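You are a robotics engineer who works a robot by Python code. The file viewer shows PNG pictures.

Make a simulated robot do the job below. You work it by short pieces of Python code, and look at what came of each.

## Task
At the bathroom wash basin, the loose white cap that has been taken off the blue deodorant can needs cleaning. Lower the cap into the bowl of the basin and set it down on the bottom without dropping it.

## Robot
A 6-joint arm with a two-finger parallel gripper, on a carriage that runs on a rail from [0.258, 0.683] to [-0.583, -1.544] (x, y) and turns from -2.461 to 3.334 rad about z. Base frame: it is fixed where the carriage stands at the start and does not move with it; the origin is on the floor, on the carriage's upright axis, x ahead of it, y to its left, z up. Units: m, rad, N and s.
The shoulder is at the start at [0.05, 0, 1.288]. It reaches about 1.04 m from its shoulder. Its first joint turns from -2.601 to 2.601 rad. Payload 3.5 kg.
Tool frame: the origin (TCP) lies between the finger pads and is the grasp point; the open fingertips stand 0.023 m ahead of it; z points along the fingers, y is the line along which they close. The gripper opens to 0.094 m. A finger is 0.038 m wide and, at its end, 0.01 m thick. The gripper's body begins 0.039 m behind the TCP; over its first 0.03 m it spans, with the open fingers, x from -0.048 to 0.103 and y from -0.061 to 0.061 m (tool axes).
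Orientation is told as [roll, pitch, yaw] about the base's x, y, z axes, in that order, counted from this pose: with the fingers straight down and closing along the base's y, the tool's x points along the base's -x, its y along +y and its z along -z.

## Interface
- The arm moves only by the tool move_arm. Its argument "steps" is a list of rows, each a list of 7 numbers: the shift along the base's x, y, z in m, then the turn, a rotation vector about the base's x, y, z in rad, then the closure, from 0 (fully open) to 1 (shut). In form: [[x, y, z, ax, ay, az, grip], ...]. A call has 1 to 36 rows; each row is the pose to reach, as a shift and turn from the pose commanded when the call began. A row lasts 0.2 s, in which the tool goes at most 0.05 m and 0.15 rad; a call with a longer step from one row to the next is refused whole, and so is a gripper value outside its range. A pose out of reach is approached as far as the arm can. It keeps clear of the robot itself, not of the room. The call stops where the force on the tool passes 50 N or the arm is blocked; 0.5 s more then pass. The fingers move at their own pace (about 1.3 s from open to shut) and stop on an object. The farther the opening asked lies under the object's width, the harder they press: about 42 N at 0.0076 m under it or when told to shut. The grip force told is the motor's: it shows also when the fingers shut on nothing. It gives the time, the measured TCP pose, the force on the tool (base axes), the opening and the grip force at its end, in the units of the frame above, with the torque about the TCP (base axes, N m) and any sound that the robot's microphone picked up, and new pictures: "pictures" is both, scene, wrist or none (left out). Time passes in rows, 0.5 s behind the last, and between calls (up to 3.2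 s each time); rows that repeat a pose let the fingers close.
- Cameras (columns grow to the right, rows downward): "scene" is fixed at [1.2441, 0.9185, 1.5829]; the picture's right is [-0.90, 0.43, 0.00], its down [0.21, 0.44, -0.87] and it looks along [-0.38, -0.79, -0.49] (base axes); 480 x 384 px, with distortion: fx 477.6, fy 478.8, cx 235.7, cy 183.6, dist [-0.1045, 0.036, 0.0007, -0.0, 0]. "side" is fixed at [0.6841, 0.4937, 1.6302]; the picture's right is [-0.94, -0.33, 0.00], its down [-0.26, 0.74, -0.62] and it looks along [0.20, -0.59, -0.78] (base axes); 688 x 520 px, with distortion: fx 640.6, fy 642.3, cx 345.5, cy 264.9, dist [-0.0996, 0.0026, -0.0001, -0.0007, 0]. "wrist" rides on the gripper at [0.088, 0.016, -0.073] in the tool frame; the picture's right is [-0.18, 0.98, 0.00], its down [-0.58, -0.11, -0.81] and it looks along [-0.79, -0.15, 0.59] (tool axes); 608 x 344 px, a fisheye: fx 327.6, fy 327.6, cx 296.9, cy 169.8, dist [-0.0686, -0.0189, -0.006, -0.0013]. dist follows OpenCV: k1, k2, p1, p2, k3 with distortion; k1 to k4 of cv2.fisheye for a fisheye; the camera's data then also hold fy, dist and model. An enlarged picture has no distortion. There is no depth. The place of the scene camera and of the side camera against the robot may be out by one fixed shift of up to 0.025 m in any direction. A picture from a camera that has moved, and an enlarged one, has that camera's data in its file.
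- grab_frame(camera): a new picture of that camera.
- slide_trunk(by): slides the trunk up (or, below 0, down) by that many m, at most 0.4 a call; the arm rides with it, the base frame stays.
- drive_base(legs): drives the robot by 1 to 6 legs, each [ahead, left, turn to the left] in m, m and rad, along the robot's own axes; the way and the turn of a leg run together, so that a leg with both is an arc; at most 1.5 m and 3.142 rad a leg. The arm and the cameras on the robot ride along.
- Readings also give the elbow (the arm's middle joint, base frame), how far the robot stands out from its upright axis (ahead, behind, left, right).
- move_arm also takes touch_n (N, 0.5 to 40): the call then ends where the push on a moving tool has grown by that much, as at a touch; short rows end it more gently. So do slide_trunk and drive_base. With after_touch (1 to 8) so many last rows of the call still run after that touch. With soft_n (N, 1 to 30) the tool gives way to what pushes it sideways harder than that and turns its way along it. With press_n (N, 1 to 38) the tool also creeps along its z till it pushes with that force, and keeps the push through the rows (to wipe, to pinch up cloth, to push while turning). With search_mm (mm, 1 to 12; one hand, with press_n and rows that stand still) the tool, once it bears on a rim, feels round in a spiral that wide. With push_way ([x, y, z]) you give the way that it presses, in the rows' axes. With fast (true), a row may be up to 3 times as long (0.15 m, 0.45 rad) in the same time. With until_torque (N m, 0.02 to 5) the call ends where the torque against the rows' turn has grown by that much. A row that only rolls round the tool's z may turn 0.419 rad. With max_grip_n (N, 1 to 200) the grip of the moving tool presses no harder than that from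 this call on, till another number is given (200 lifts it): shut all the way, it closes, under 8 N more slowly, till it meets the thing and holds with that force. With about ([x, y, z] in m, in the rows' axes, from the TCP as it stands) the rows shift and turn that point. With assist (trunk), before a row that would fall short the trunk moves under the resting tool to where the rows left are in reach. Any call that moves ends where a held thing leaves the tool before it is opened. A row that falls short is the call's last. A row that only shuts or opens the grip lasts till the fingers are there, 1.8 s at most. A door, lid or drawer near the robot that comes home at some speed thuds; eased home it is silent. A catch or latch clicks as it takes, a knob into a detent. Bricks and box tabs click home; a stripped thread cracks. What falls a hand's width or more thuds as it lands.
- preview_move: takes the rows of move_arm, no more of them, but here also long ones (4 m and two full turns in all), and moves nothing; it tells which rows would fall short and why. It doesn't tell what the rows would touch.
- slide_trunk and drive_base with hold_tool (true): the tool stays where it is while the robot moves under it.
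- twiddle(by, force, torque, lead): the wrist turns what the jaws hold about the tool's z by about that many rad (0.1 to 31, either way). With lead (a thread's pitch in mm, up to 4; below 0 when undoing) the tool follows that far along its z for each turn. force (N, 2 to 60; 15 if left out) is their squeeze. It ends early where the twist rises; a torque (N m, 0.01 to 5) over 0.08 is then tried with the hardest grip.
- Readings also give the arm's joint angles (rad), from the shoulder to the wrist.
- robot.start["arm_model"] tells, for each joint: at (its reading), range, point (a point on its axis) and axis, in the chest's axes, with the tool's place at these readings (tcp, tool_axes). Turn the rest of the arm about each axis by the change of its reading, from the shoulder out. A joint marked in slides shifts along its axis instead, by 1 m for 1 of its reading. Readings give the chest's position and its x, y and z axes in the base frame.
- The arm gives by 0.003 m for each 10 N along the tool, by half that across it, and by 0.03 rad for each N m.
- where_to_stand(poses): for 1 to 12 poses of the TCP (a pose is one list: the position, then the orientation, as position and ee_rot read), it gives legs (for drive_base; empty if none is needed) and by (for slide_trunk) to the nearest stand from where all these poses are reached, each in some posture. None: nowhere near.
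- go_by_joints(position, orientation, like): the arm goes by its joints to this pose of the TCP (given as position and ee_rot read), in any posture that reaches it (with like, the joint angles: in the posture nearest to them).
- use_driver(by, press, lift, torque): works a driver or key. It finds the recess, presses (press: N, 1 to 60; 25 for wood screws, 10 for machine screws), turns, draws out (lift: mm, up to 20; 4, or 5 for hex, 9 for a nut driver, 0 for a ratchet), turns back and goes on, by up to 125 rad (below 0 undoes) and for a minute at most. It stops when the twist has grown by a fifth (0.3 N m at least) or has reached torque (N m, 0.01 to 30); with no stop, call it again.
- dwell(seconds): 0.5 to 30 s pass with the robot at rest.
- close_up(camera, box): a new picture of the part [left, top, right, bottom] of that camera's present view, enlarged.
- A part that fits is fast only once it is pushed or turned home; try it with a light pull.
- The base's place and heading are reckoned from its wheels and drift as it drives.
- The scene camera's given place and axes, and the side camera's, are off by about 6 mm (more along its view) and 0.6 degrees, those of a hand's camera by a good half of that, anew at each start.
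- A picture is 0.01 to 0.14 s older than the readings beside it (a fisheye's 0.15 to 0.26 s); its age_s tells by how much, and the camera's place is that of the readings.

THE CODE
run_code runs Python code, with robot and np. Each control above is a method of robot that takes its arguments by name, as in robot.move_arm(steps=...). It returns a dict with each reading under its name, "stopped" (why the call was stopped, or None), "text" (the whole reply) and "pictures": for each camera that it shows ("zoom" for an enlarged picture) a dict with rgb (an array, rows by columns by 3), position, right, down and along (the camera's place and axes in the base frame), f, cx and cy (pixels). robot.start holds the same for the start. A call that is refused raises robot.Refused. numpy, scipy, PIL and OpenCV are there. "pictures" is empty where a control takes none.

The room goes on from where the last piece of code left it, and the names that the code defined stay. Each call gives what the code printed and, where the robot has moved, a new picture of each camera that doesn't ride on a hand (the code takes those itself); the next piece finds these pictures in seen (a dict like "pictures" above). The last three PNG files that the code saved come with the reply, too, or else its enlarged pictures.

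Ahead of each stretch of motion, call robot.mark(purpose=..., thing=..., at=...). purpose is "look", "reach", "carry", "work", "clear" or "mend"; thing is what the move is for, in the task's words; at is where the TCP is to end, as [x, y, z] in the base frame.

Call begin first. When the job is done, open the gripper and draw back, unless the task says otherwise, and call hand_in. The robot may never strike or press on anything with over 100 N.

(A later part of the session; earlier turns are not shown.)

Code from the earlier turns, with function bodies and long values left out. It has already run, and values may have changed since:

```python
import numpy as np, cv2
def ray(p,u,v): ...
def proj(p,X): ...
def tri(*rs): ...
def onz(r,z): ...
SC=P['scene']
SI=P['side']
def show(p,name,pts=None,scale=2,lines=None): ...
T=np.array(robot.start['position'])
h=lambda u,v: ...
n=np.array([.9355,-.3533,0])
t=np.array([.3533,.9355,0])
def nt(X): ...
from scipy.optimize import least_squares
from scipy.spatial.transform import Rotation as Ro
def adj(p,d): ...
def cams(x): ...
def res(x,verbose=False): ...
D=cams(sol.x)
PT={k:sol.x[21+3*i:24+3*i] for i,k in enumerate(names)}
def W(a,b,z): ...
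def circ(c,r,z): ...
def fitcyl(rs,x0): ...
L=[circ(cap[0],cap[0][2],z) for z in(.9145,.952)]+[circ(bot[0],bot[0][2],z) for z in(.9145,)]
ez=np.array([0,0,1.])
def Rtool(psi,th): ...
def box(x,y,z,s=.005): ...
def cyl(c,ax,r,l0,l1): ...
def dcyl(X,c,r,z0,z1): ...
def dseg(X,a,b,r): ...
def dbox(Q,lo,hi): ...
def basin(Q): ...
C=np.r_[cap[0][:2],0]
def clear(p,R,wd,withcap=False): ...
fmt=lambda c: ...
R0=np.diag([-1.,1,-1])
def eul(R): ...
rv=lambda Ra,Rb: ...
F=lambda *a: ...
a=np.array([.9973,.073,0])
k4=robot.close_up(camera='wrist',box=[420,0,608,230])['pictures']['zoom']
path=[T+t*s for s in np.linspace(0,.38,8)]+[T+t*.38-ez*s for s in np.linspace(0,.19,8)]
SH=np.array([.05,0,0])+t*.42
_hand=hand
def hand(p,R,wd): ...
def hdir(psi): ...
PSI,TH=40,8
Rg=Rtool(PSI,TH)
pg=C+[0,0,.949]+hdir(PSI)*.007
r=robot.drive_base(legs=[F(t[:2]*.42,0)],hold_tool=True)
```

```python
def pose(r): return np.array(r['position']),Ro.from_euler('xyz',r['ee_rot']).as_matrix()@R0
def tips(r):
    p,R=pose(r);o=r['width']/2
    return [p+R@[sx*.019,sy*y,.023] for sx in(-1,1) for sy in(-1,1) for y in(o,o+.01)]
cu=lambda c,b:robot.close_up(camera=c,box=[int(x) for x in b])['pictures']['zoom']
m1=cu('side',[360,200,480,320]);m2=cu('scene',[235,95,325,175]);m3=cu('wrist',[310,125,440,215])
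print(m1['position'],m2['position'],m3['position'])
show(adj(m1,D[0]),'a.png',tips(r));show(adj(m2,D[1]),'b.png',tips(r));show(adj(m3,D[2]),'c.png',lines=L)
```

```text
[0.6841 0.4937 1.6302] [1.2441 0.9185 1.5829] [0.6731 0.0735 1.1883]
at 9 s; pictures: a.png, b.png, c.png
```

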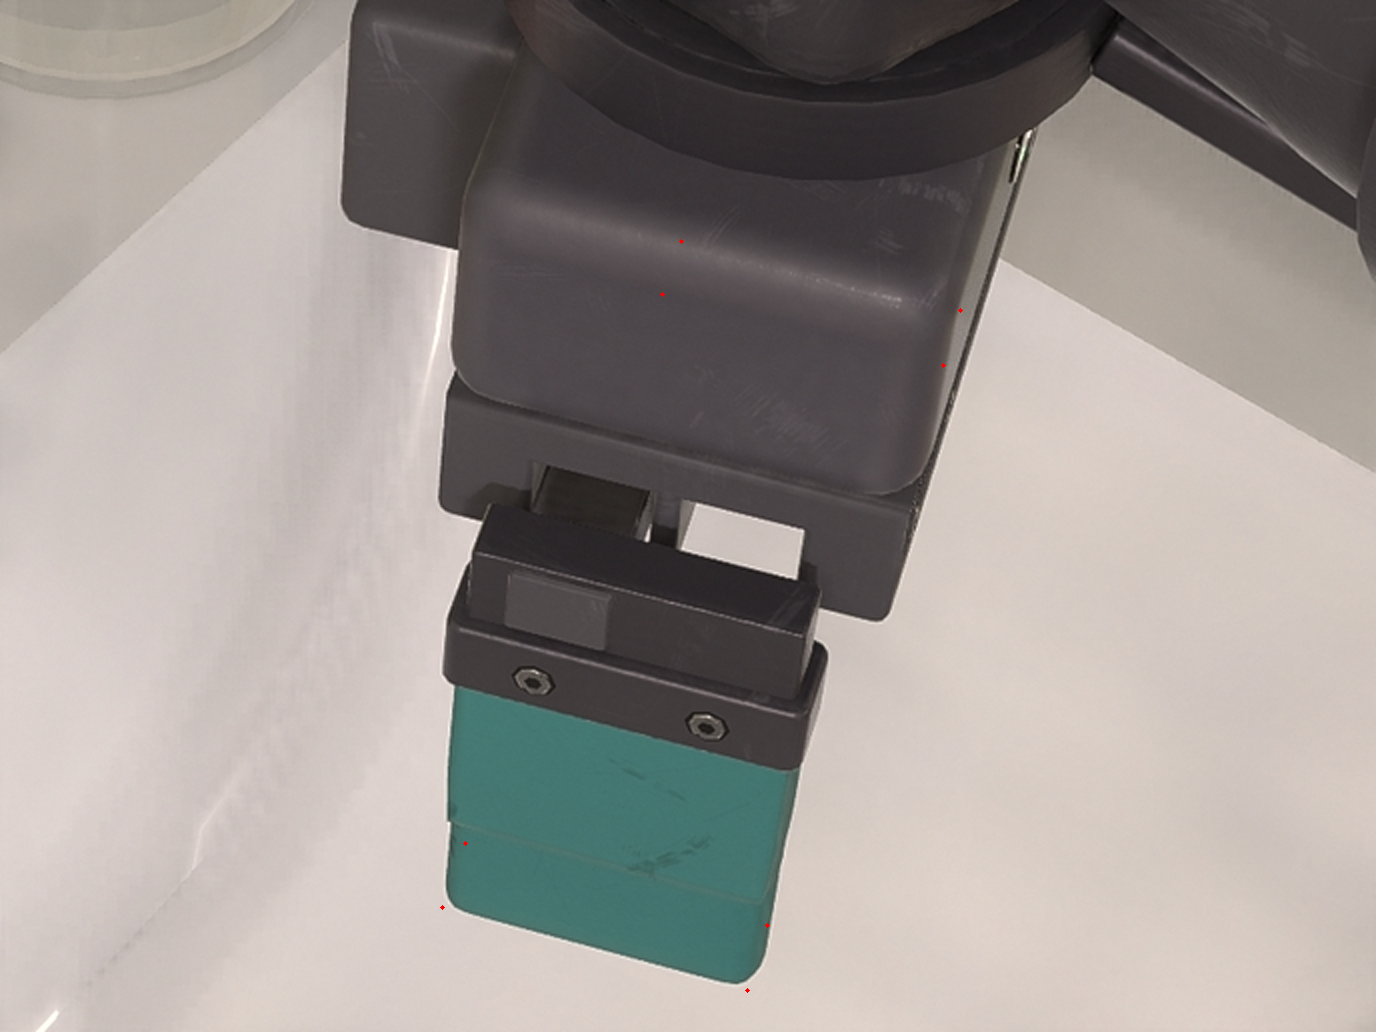

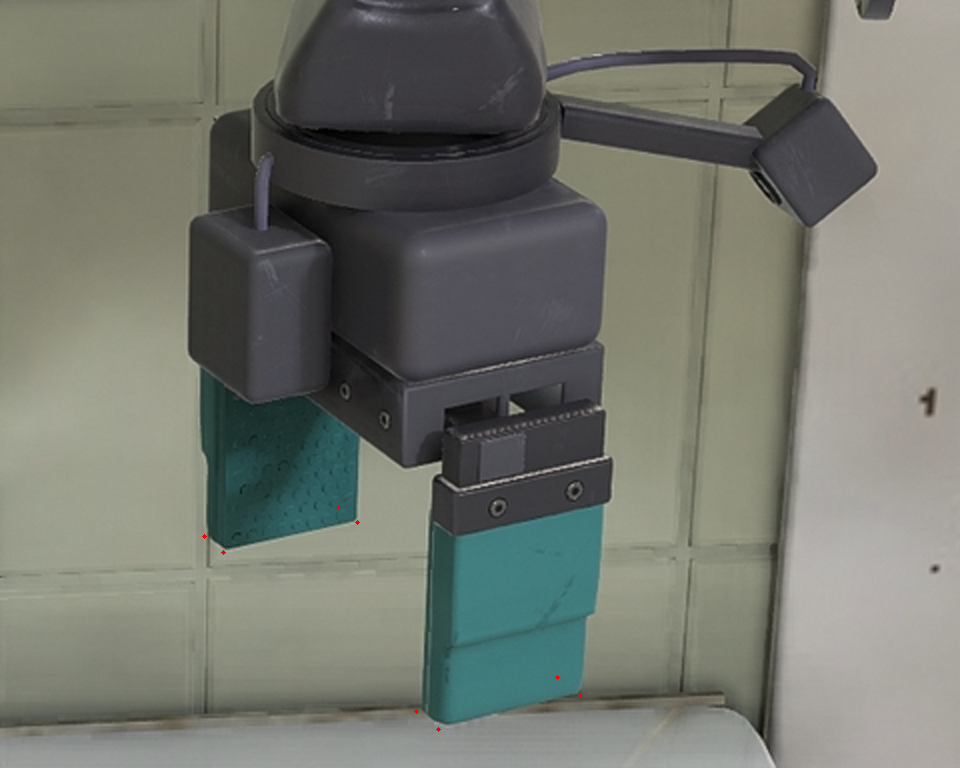

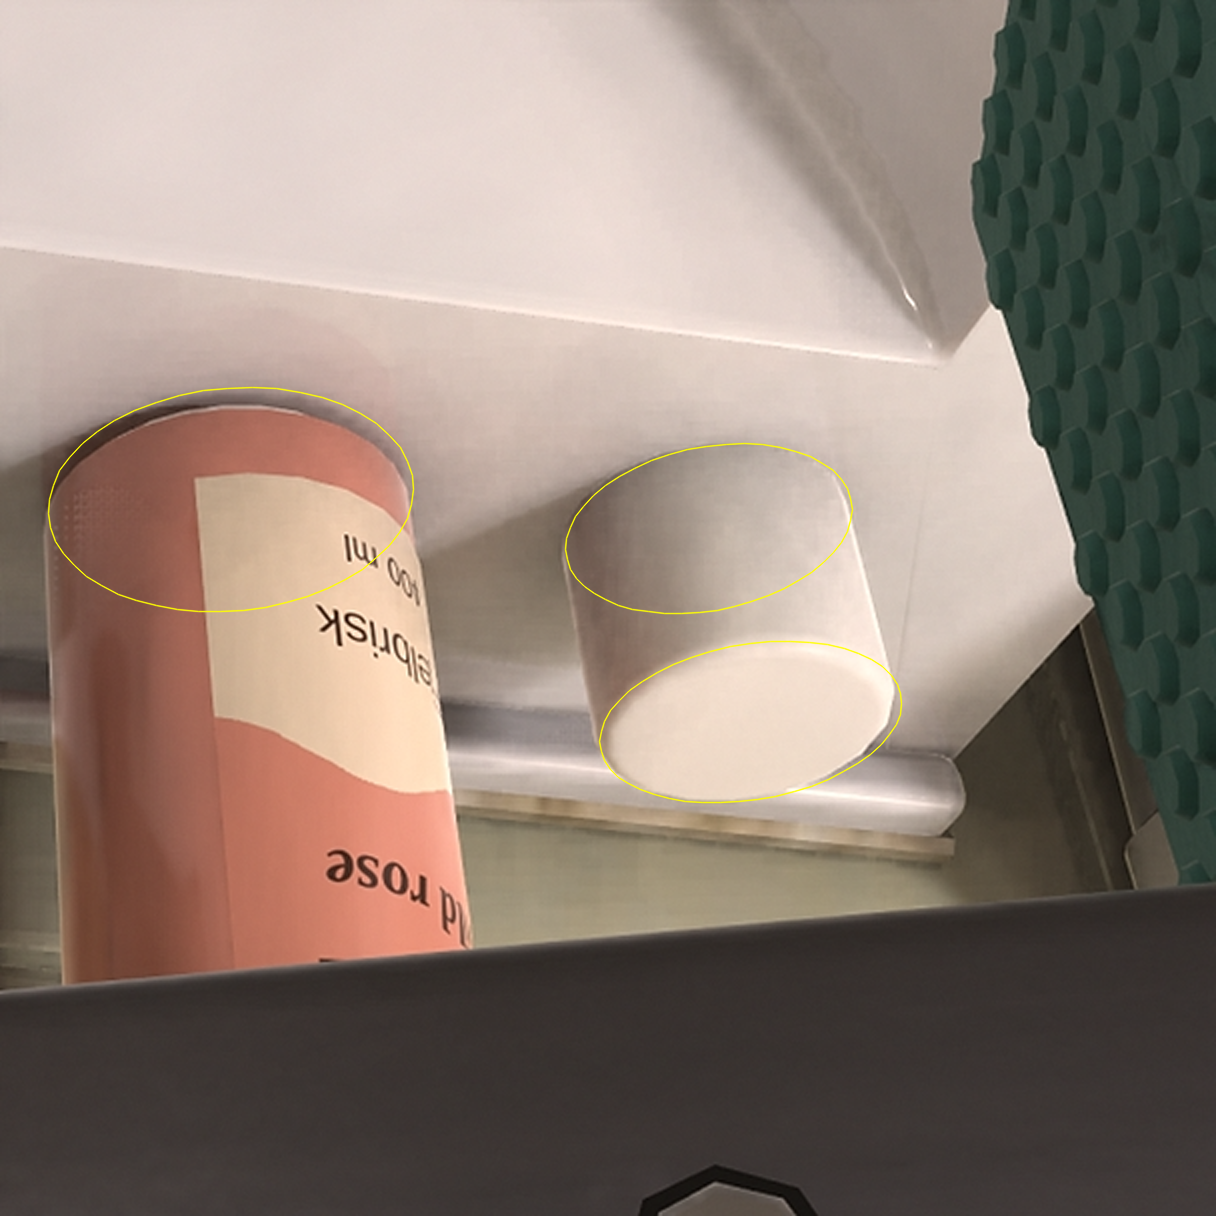

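```python
p0,Rc=pose(r)
wc0=p0-.172*Rc[:,2]
def ease(N):
    v=np.minimum(np.minimum(np.arange(1,N+1),np.arange(N,0,-1)),2.5);return np.cumsum(v)/v.sum()
pre=pg+hdir(PSI)*.03
ctrl=W(.79,.53,0)
gopen=1-.066/.094
rows=[]
for s in ease(11):
    rvv=rv(Rc,Rg)*s;Rs=Ro.from_rotvec(rvv).as_matrix()@Rc
    p=(1-s)**2*p0+2*s*(1-s)*ctrl+s*s*pre;p[2]=wc0[2]+.172*Rs[2,2]
    rows.append(F(p-p0,rvv,gopen));print(nt(p),fmt(clear(p,Rs,.08,True)))
A=np.diff(np.vstack([np.zeros(7),rows]),axis=0);print(np.linalg.norm(A[:,:3],axis=1).max(),np.linalg.norm(A[:,3:6],axis=1).max())
for z in np.linspace(p[2],.949,9): print(round(z,3),fmt(clear(np.r_[pre[:2],z],Rg,.066,True)))
print(robot.preview_move(steps=rows+[F((pg-p0)[:2],rows[-1][2:])])['text'])
```

```text
[0.6997 0.3425 1.1158] 
[0.7167 0.3742 1.1158] 
[0.7382 0.4097 1.1159] 
[0.7599 0.4405 1.116 ] 
[0.7819 0.4665 1.1162] 
[0.8042 0.4877 1.1164] shelf:49(pitch)
[0.8268 0.5042 1.1166] shelf:28(pitch)
[0.8496 0.516  1.1168] bottle:55(sbox) shelf:6(pitch)
[0.8727 0.5231 1.1171] bottle:44(fing) shelf:-14(pitch)
[0.8914 0.5253 1.1173] bottle:35(fing) wall:55(fing) shelf:-15(pitch)
[0.9008 0.5253 1.1175] bottle:30(fing) wall:44(fing) shelf:-15(pitch)
0.04146014744851401 0.11470593095855058
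1.117 bottle:31(fing) wall:49(fing) shelf:-15(pitch)
1.096 bottle:33(body) wall:49(fing) shelf:-15(pitch)
1.075 bottle:31(body) wall:49(fing) shelf:0(pitch)
1.054 bottle:34(body) wall:49(fing) shelf:21(pitch)
1.033 bottle:34(sbox) wall:49(fing) tank:52(fing) shelf:42(pitch)
1.012 bottle:34(sbox) wall:49(fing) tank:42(fing) cap:42(fing)
0.991 bottle:34(sbox) wall:49(fing) tank:35(fing) basin:51(fing) cap:23(fing)
0.97 bottle:34(sbox) wall:49(fing) tank:31(fing) basin:30(fing) cap:14(fing)
0.949 bottle:34(sbox) wall:49(fing) tank:16(cam) basin:9(fing) cap:14(fing)
every row is in reach
at 9 s; pictures: scene, side
```

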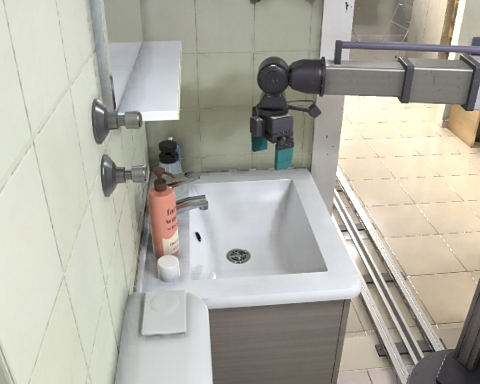

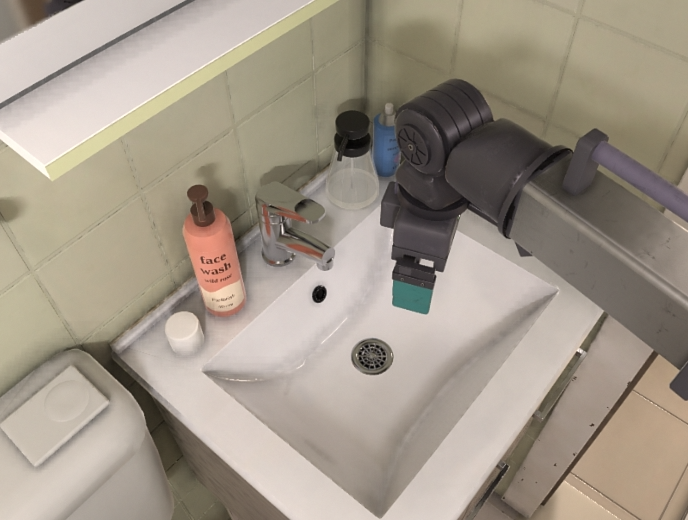

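```python
r=robot.slide_trunk(by=-0.167)
print(r['text'])
p0,Rc=pose(r);wc0=p0-.172*Rc[:,2]
pre=pg+hdir(PSI)*.042
ctrl=W(.79,.53,0)
rows=[]
for s in ease(11):
    rvv=rv(Rc,Rg)*s;Rs=Ro.from_rotvec(rvv).as_matrix()@Rc
    p=(1-s)**2*p0+2*s*(1-s)*ctrl+s*s*pre;p[2]=wc0[2]+.172*Rs[2,2]
    rows.append(F(p-p0,rvv,gopen));print(nt(p),fmt(clear(p,Rs,.066,True)))
print(robot.preview_move(steps=rows+[F((pg-p0)[:2],rows[-1][2:])])['text'])
```

```text
time: 11.4
position: [0.7614, 0.0579, 0.9467]
ee_rot: [-0.001, -0.001, 0.011]
ft_force: [0.0, -0.2, 0.0]
moment: [0.01, -0.01, -0.01]
width: 0.0938
grasp_force: 0.1
joint angles: [0.548, 0.0, 0.112, 0.143, 0.0, -1.571, -0.548]
elbow: [0.6742, 0.1106, 1.1176]
trunk travel left (down, up): [-0.646, 0.324]
robot x, y, heading: [0.147, 0.3956, 0.007]
stands out: [0.66, 0.941, 0.527, 2.17]
chest position: [0.1489, 0.3927, 1.12]
chest axes: [[0.9999, 0.0102, -0.0001], [-0.0102, 0.9999, 0.0], [0.0001, 0.0, 1.0]]
[0.7002 0.3404 0.9467] 
[0.7169 0.3727 0.9467] 
[0.738  0.4088 0.9468] 
[0.7591 0.4404 0.9469] basin:54(fing)
[0.7802 0.4673 0.9471] basin:15(fing)
[0.8015 0.4896 0.9473] basin:7(fing)
[0.8228 0.5073 0.9475] bottle:57(pitch) tank:55(fing) basin:7(fing) cap:57(sbox)
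[0.8442 0.5204 0.9477] bottle:52(pitch) tank:33(fing) basin:7(fing) cap:42(fing)
[0.8657 0.5289 0.948 ] bottle:52(sbox) tank:24(fing) basin:7(fing) cap:29(fing)
[0.883  0.5324 0.9482] bottle:47(sbox) tank:21(fing) basin:8(fing) cap:22(fing)
[0.8916 0.533  0.9484] bottle:44(sbox) wall:58(fing) tank:17(cam) basin:8(fing) cap:20(fing)
every row is in reach
at 11 s; pictures: scene, side
```

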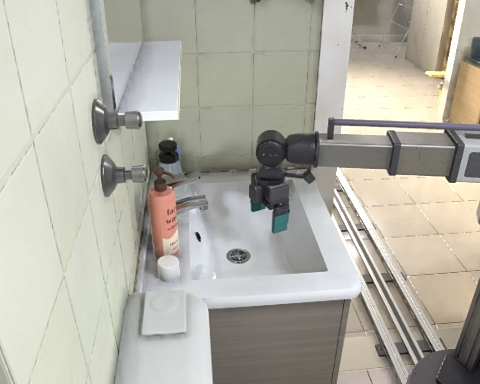

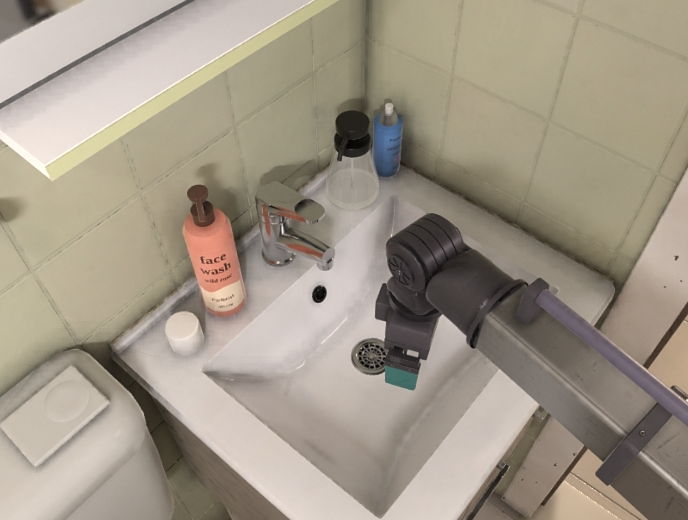

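```python
wn=robot.grab_frame(camera='wrist')['pictures']['wrist']
u,v=proj(adj(wn,D[2]),C+[0,0,.93])[0];print(u,v)
rimL=[[W(.8838,s,.9152) for s in np.linspace(.112,.519,30)],[W(s,.519,.9152) for s in np.linspace(.65,.8838,30)]]
show(adj(wn,D[2]),'a.png',[PT['over'],PT['drain'],PT['spout']],lines=L+rimL)
u,v=proj(adj(SC,D[1]),p0)[0]
m2=cu('scene',[u-45,v-45,u+45,v+35]);show(adj(m2,D[1]),'b.png',tips(r))
```

```text
410.392129255858 287.27563293274704
at 11 s; pictures: a.png, b.png
```

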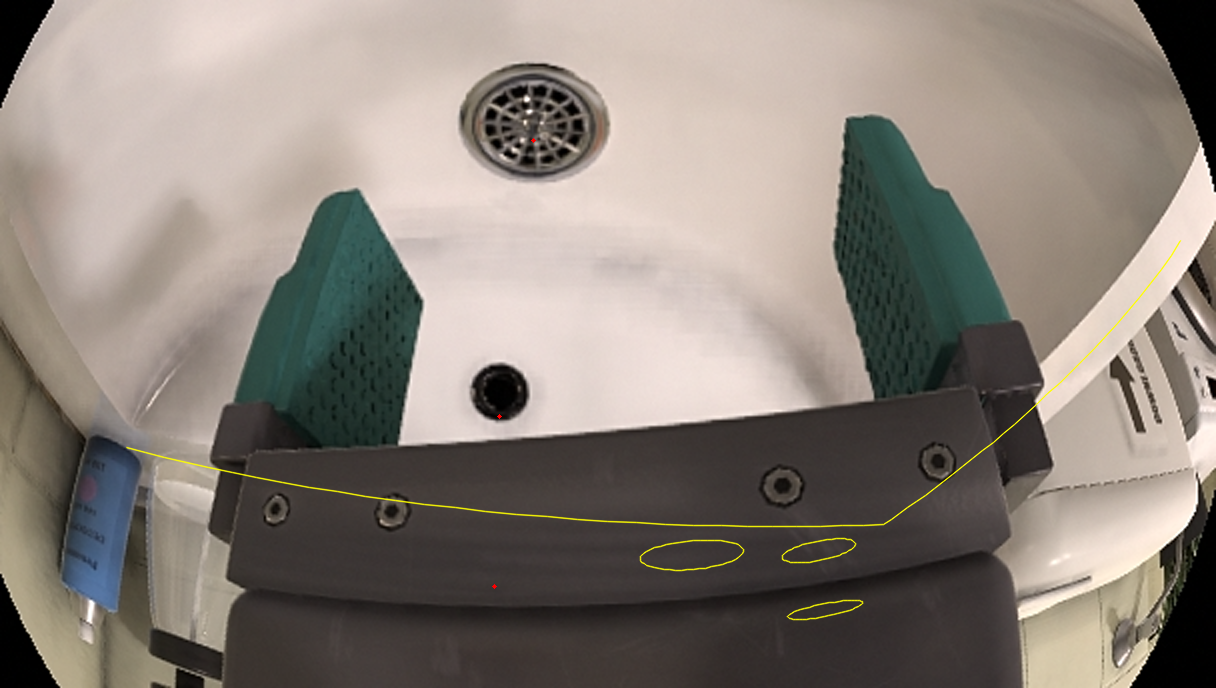

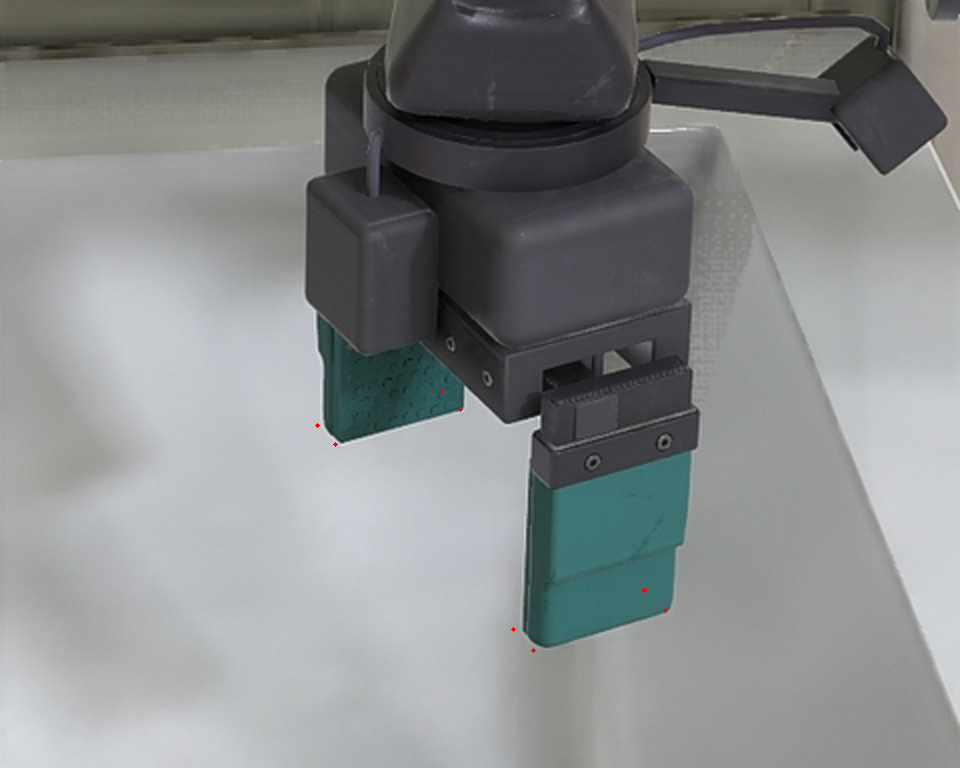

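```python
print({k:v for k,v in wn.items() if k!='rgb'})
g=robot.grab_frame(camera='wrist');print(g['text']);wn2=g['pictures']['wrist']
print({k:v for k,v in wn2.items() if k!='rgb'})
show(adj(wn2,D[2]),'a.png',[PT['over'],PT['drain'],PT['spout']],lines=L+rimL)
def f(x):
    q=adj(wn,D[2]+np.r_[x,0,0,0]);return (proj(q,np.array([PT['over'],PT['drain'],PT['fb']]))-np.array([h(500,391),h(534,124),h(130,426)])).ravel()
s=least_squares(f,np.zeros(3));print(s.x,s.fun)
```

```text
{'position': array([0.6728, 0.0737, 1.0197]), 'right': array([ 1.731e-01,  9.849e-01, -2.000e-04]), 'down': array([ 0.5824, -0.1022,  0.8065]), 'along': array([ 0.7942, -0.1398, -0.5913]), 'f': 327.6, 'cx': 296.9, 'cy': 169.8, 'fy': 327.6, 'dist': array([-0.0686, -0.0189, -0.006 , -0.0013]), 'model': 'fisheye', 'age_s': 0.236}
taken
{'position': array([0.6728, 0.0737, 1.0197]), 'right': array([ 1.731e-01,  9.849e-01, -2.000e-04]), 'down': array([ 0.5824, -0.1022,  0.8065]), 'along': array([ 0.7942, -0.1398, -0.5913]), 'f': 327.6, 'cx': 296.9, 'cy': 169.8, 'fy': 327.6, 'dist': array([-0.0686, -0.0189, -0.006 , -0.0013]), 'model': 'fisheye', 'age_s': 0.236}
[-0.00030469  0.00071175  0.01345977] [-0.14319613 -0.01561285 -0.26976947 -0.64631002  0.70278896  0.70712516]
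at 11 s; pictures: a.png
```

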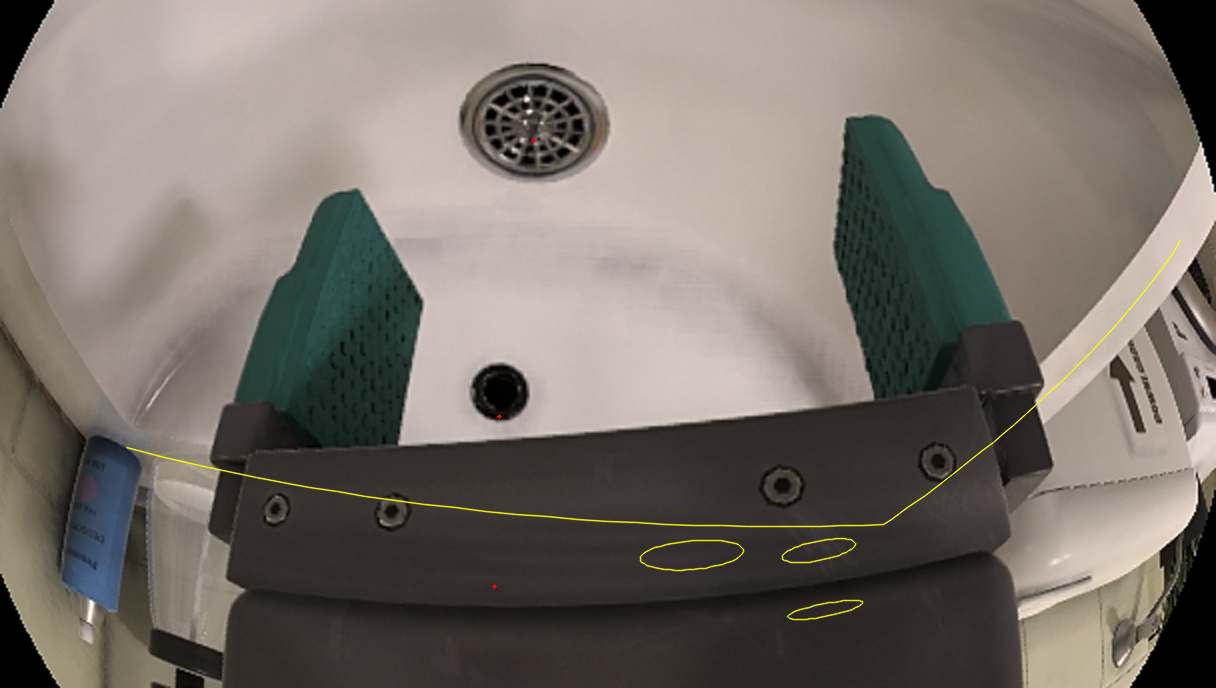

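```python
r=robot.move_arm(steps=rows,pictures='wrist')
print(r['text'])
p1,R1=pose(r);print(nt(p1),nt(pre),np.degrees(rv(R1,Rg)))
def adjw(p,r):
    _,R=pose(r);M=R@R0.T
    return adj(p,np.r_[M@D[2][:3],M@D[2][3:]])
show(adjw(r['pictures']['wrist'],r),'a.png',tips(r),lines=L+rimL)
m1=cu('side',[100,250,300,430]);m2=cu('scene',[128,200,248,320])
show(adj(m1,D[0]),'b.png',tips(r));show(adj(m2,D[1]),'c.png',tips(r))
```

```text
time: 14.3
position: [1.0237, 0.1854, 0.9505]
ee_rot: [0.001, -0.142, -1.059]
ft_force: [-0.2, -0.4, -0.7]
moment: [0.0, 0.01, 0.06]
width: 0.0662
grasp_force: 0.0
joint angles: [0.237, 0.0, 0.202, 0.23, -0.105, -1.477, 0.838]
elbow: [0.9152, 0.2298, 1.1232]
joints allow a turn about the tool's z of: [2.094, -3.84]
trunk travel left (down, up): [-0.646, 0.324]
robot x, y, heading: [0.147, 0.3956, 0.007]
stands out: [0.925, 0.941, 0.527, 2.17]
chest position: [0.1486, 0.394, 1.1211]
chest axes: [[0.9999, 0.0102, 0.0], [-0.0102, 0.9999, 0.0], [0.0, 0.0, 1.0]]
[0.8922 0.5351 0.9505] [0.8916 0.533  0.949 ] [ 0.09080528  0.11605486 -0.02130613]
at 14 s; pictures: scene, side, a.png, b.png, c.png
```

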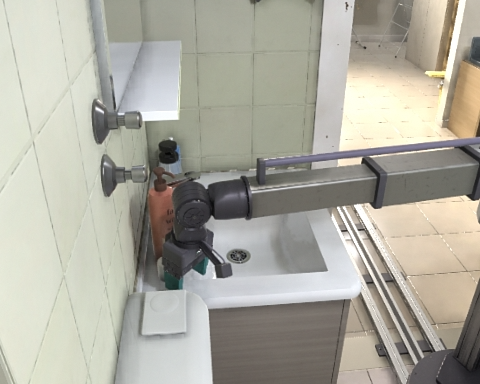

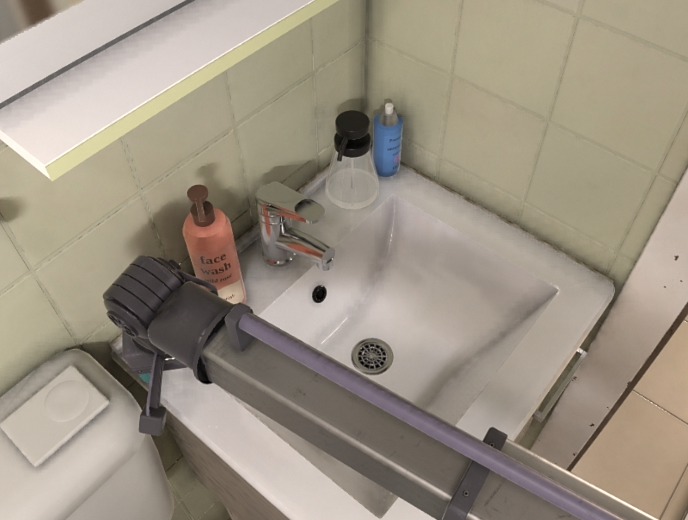

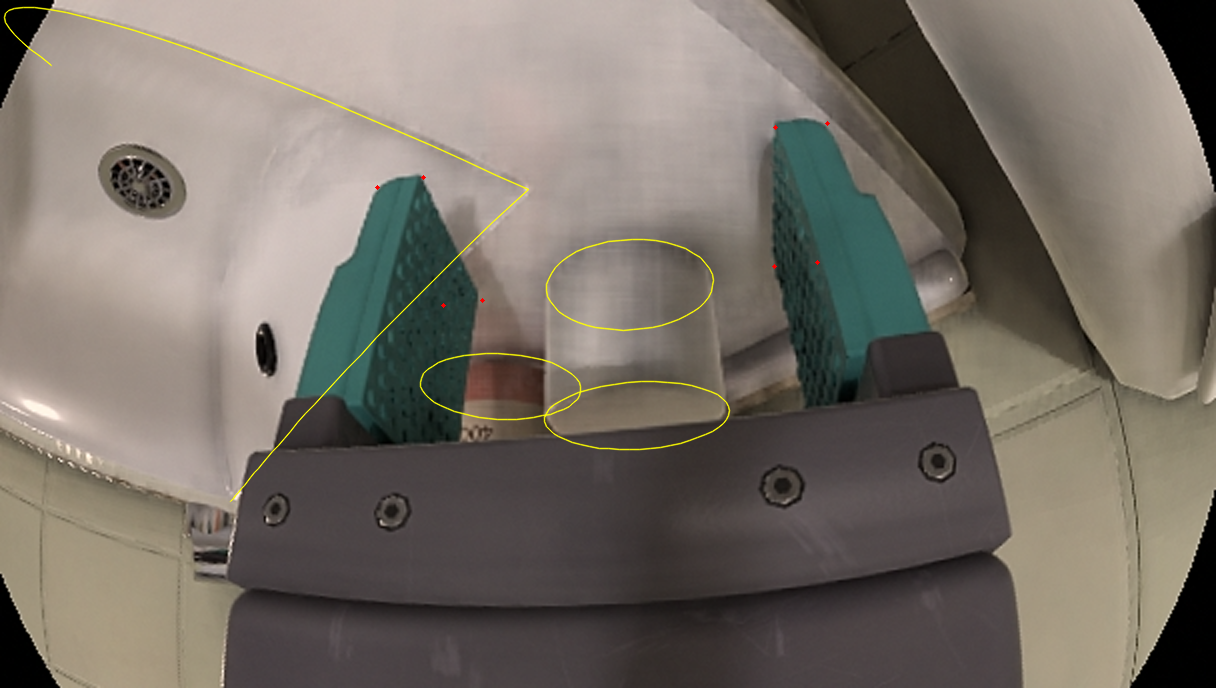

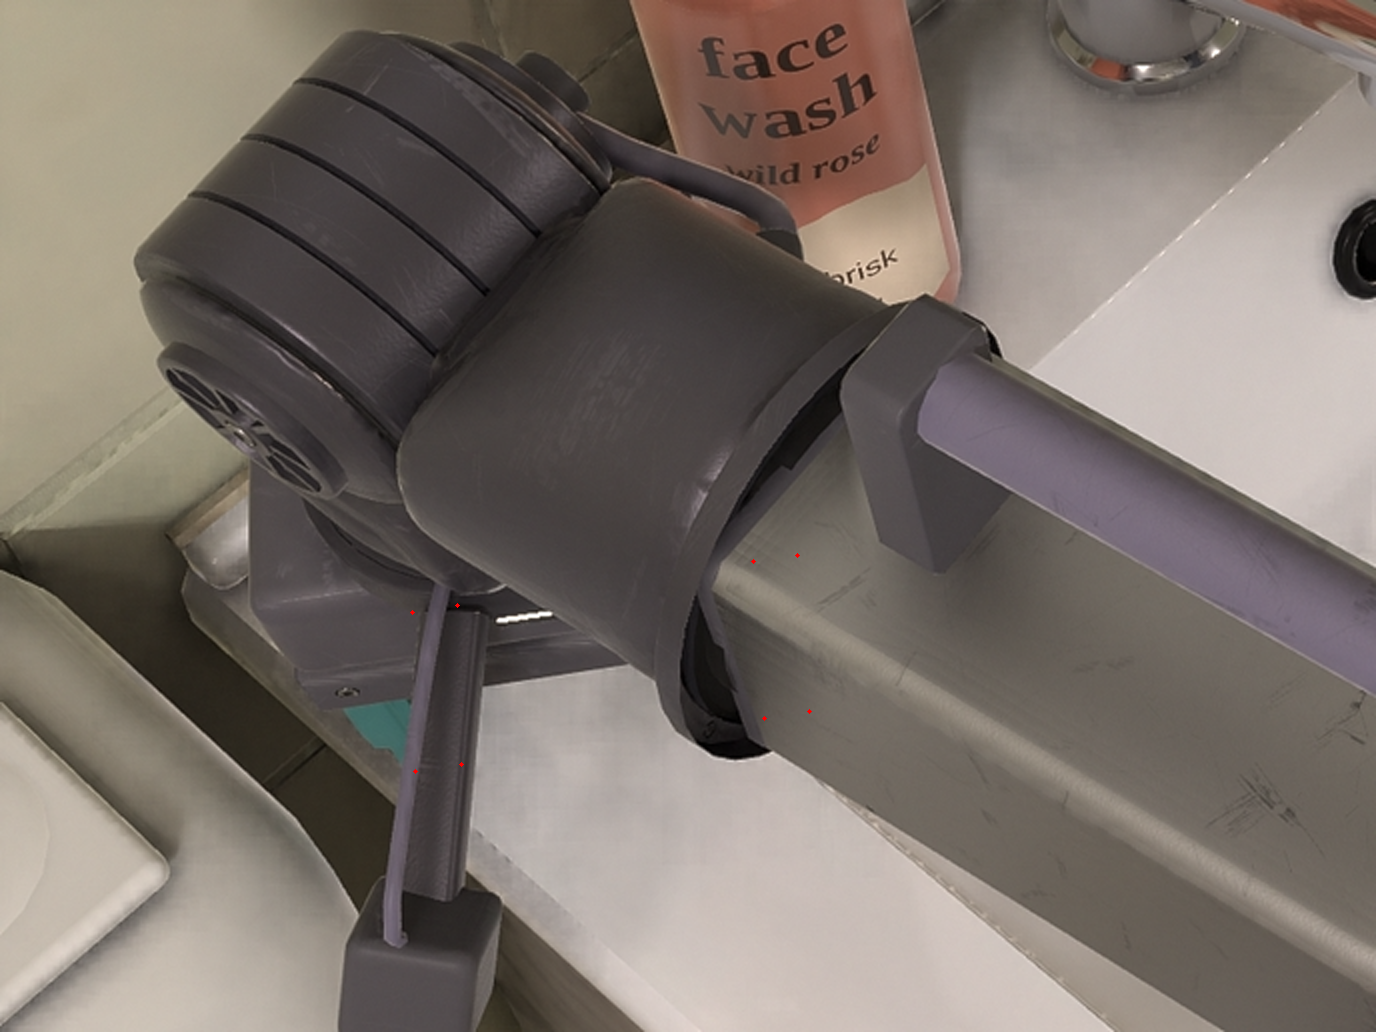

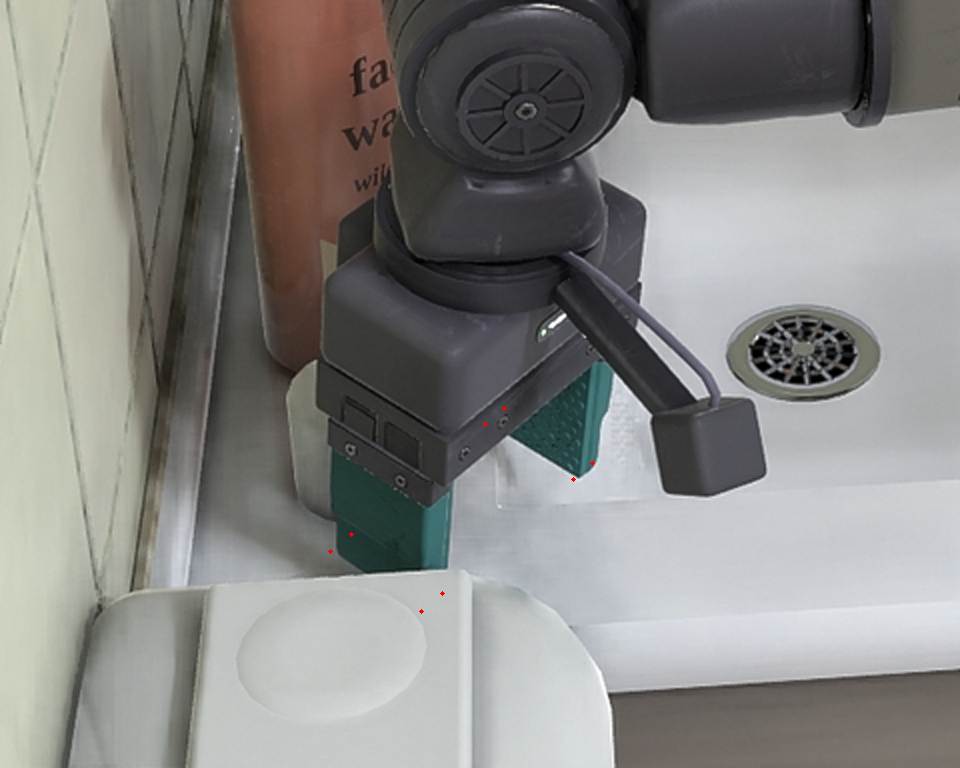

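```python
d=pg-p1;d[2]=0
print(d,fmt(clear(p1+d,R1,.066,True)))
rows=[F(d*s,0,0,0,gopen) for s in(.2,.55,.85,1)]+[F(d,0,0,0,1)]
r=robot.move_arm(steps=rows,max_grip_n=12,pictures='wrist')
print(r['text'])
p2,R2=pose(r)
show(adjw(r['pictures']['wrist'],r),'a.png',tips(r),lines=L)
m1=cu('side',[80,170,300,430]);m2=cu('scene',[118,160,258,320])
show(m1,'b.png');show(m2,'c.png')
```

```text
[ 0.01927324 -0.0383962   0.        ] bottle:14(sbox) wall:26(fing) tank:17(cam) basin:10(fing) cap:10(fing)
time: 17.7
position: [1.0408, 0.1461, 0.9496]
ee_rot: [0.001, -0.14, -1.059]
ft_force: [0.2, -0.4, -0.4]
moment: [-0.01, 0.06, 0.01]
width: 0.0439
grasp_force: 8.4
joint angles: [0.278, 0.0, 0.223, 0.237, -0.099, -1.473, 0.798]
elbow: [0.9354, 0.1919, 1.1182]
joints allow a turn about the tool's z of: [2.094, -3.665]
trunk travel left (down, up): [-0.646, 0.324]
robot x, y, heading: [0.147, 0.3956, 0.007]
stands out: [0.943, 0.941, 0.527, 2.17]
chest position: [0.1488, 0.3937, 1.1208]
chest axes: [[0.9999, 0.0102, 0.0], [-0.0102, 0.9999, 0.0], [0.0, 0.0, 1.0]]
at 18 s; pictures: scene, side, a.png, b.png, c.png
```

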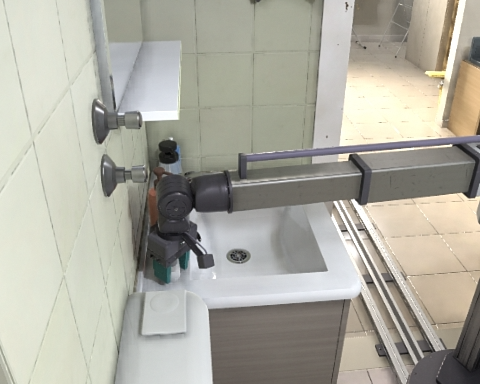

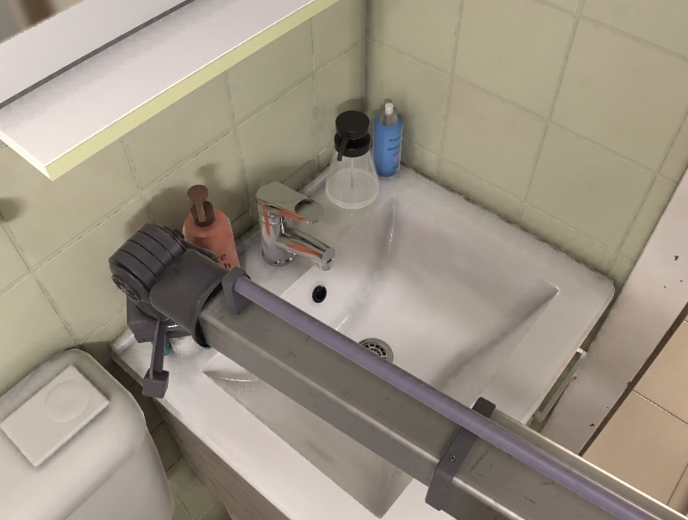

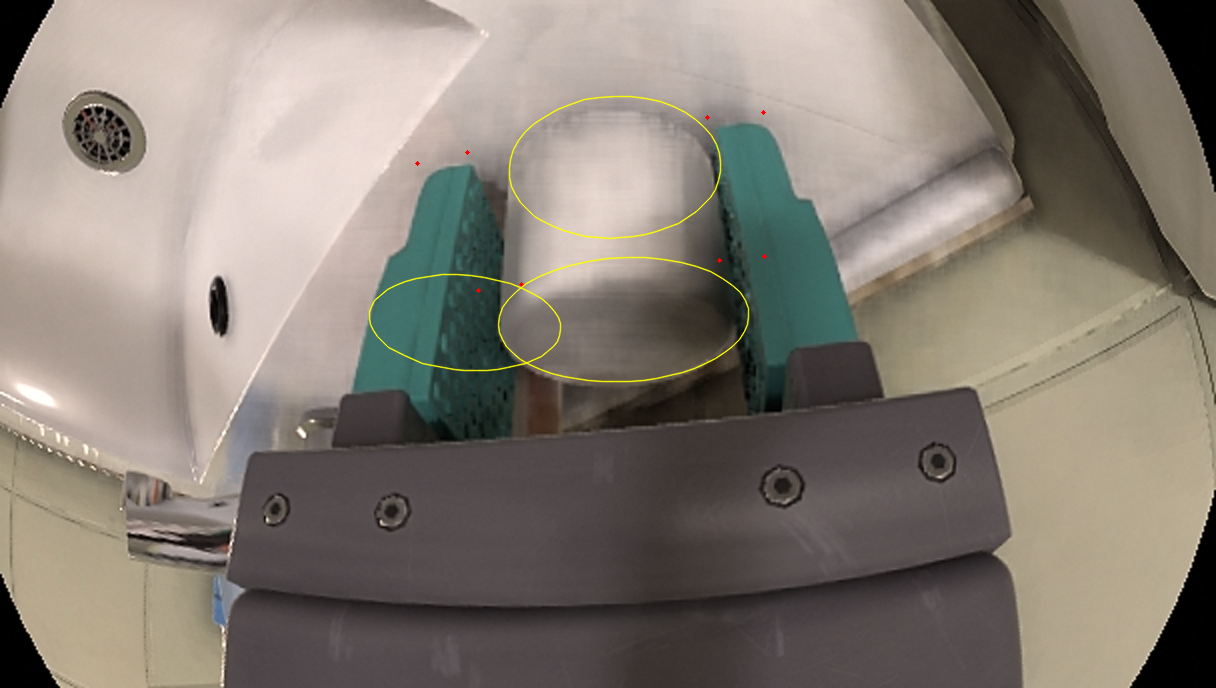

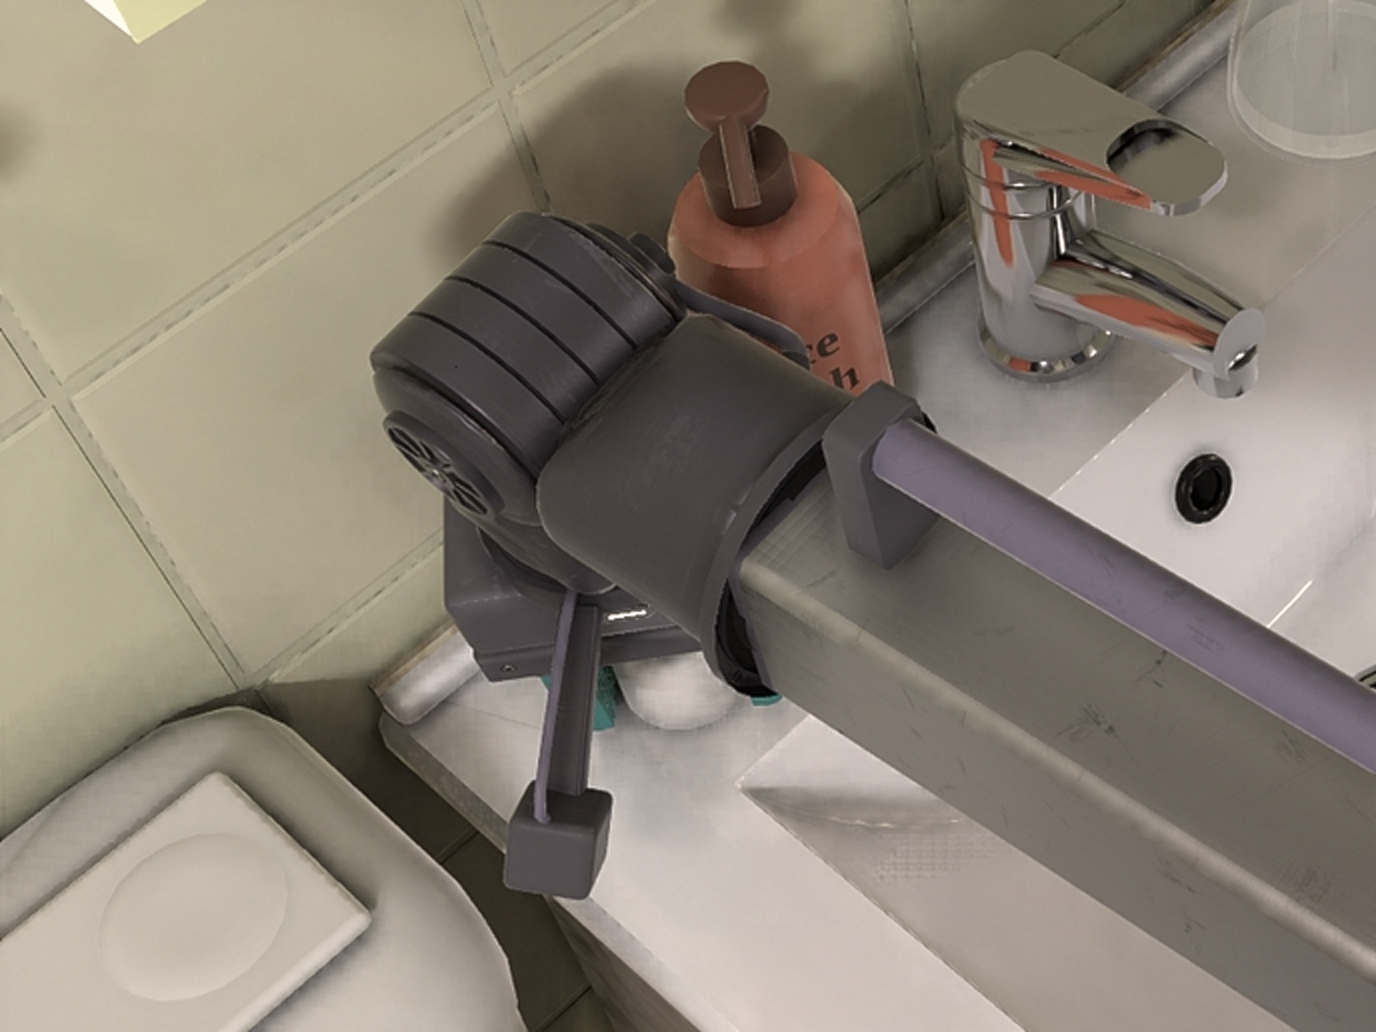

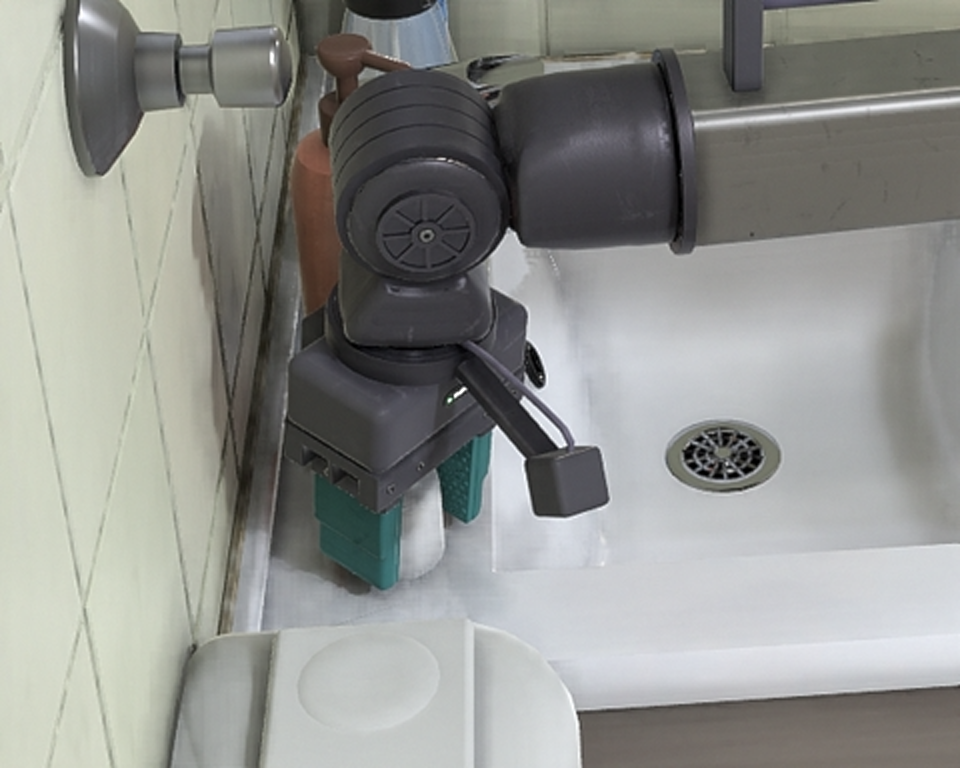

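```python
PSP=58;Rp=Rtool(PSP,TH)
hcap=p2[2]-.9145
pp=W(.704,.311,.806+hcap)+hdir(PSP)*.007
print('lifted',fmt(clear(p2+[0,0,.025],R2,.045)))
assert clear(p2+[0,0,.025],R2,.045)['bottle'][0]>.01
robot.mark(purpose='carry',thing='white cap',at=F(pp))
r=robot.slide_trunk(by=.025);print(r['text'])
p0,Rc=pose(r)
if r['width']>.04 and not r['stopped']:
    ctrl=W(.78,.52,0);rows=[];worst=1
    for s in ease(12):
        rvv=np.array([0,0,-np.radians(PSP-PSI)])*s;Rs=Ro.from_rotvec(rvv).as_matrix()@Rc
        p=(1-s)**2*p0+2*s*(1-s)*ctrl+s*s*pp;p[2]=p0[2]
        c=clear(p,Rs,.045);worst=min(worst,min(v[0] for v in c.values()))
        rows.append(F(p-p0,rvv,1))
    pv=robot.preview_move(steps=rows)['text'];print(worst,pv)
    if worst>.012 and 'every row' in pv:
        r=robot.move_arm(steps=rows,pictures='wrist');print(r['text'])
        p3,R3=pose(r);print(nt(p3),nt(pp))
        cc=p3-hdir(PSP)*.007
        show(adjw(r['pictures']['wrist'],r),'a.png',tips(r),lines=[circ(cc,.0225,z) for z in(p3[2]-hcap,.806)]+[circ(PT['drain'],.031,.8066)])
        u,v=proj(adj(SC,D[1]),p3)[0]
        m2=cu('scene',[u-45,v-30,u+45,v+60]);show(adj(m2,D[1]),'b.png',lines=[circ(cc,.0225,z) for z in(p3[2]-hcap,.806)])
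```

```text
lifted bottle:12(sbox) wall:28(body) tank:39(cam) basin:34(fing)
time: 18.5
position: [1.0419, 0.145, 0.9753]
ee_rot: [0.001, -0.14, -1.059]
ft_force: [0.1, 0.3, 0.1]
moment: [0.01, 0.0, 0.01]
width: 0.0441
grasp_force: 8.1
joint angles: [0.278, 0.0, 0.223, 0.237, -0.099, -1.473, 0.798]
elbow: [0.9331, 0.1917, 1.1451]
trunk travel left (down, up): [-0.671, 0.299]
robot x, y, heading: [0.147, 0.3956, 0.007]
stands out: [0.943, 0.941, 0.527, 2.17]
chest position: [0.1472, 0.3939, 1.1459]
chest axes: [[0.9999, 0.0102, 0.0001], [-0.0102, 0.9999, 0.0], [-0.0001, 0.0, 1.0]]
0.011649293874953424 every row is in reach
at 19 s; pictures: scene, side
```

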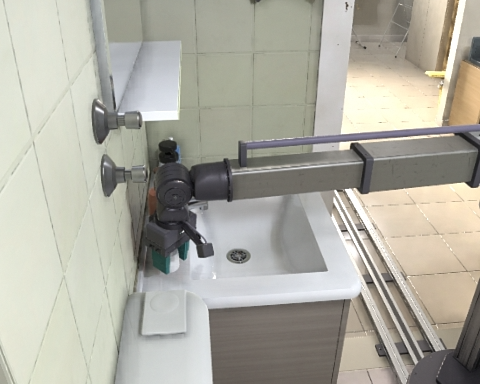

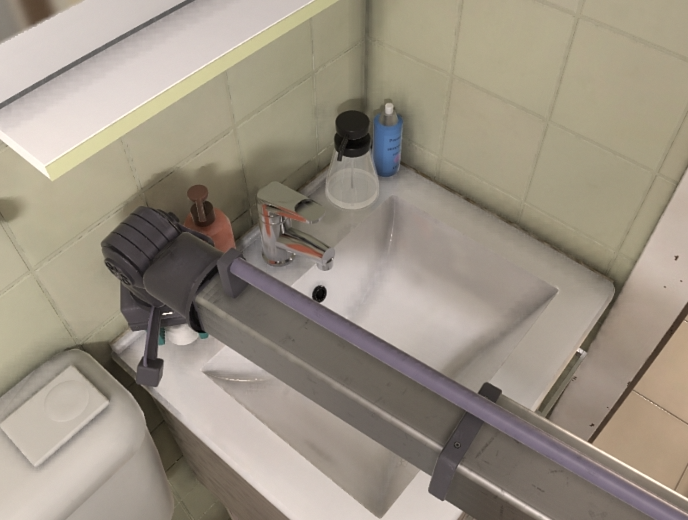

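```python
ctrl=W(.79,.555,0);rows=[];cl=[]
for s in ease(12):
    rvv=np.array([0,0,-np.radians(PSP-PSI)])*s*s;Rs=Ro.from_rotvec(rvv).as_matrix()@Rc
    p=(1-s)**2*p0+2*s*(1-s)*ctrl+s*s*pp;p[2]=p0[2]
    c=clear(p,Rs,.045);cl.append(min(v[0] for v in c.values()))
    rows.append(F(p-p0,rvv,1))
A=np.diff(np.vstack([np.zeros(7),rows]),axis=0)
pv=robot.preview_move(steps=rows)['text'];print(np.round(cl,4),pv,np.linalg.norm(A[:,:3],axis=1).max())
assert min(cl)>.011 and 'every row' in pv
r=robot.move_arm(steps=rows,pictures='wrist');print(r['text'])
p3,R3=pose(r);print(nt(p3),nt(pp))
cc=p3-hdir(PSP)*.007
w3=adjw(r['pictures']['wrist'],r)
show(w3,'a.png',tips(r),lines=[circ(cc,.0225,z) for z in(p3[2]-hcap,.806)]+[circ(PT['drain'],.031,.8066)])
u,v=proj(adj(SC,D[1]),p3)[0]
m2=cu('scene',[u-45,v-30,u+45,v+60]);show(adj(m2,D[1]),'b.png',lines=[circ(cc,.0225,z) for z in(p3[2]-hcap,.806)])
```

```text
[0.0143 0.0242 0.0349 0.0349 0.0349 0.0352 0.0663 0.0828 0.0721 0.075
 0.0769 0.0833] every row is in reach 0.04114513664898091
time: 21.3
position: [0.7691, 0.0507, 0.9754]
ee_rot: [0.009, -0.136, -1.37]
ft_force: [0.7, 0.1, 0.1]
moment: [0.01, -0.01, 0.0]
width: 0.0441
grasp_force: 7.8
joint angles: [0.527, 0.0, 0.119, 0.131, -0.098, -1.475, 0.86]
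elbow: [0.6758, 0.1251, 1.1469]
joints allow a turn about the tool's z of: [2.094, -3.84]
trunk travel left (down, up): [-0.671, 0.299]
robot x, y, heading: [0.147, 0.3956, 0.007]
stands out: [0.668, 0.941, 0.527, 2.17]
chest position: [0.1478, 0.393, 1.1467]
chest axes: [[0.9999, 0.0103, 0.0001], [-0.0103, 0.9999, 0.0], [-0.0001, 0.0, 1.0]]
[0.7016 0.3192 0.9754] [0.7003 0.3169 0.8411]
at 21 s; pictures: scene, side, a.png, b.png
```

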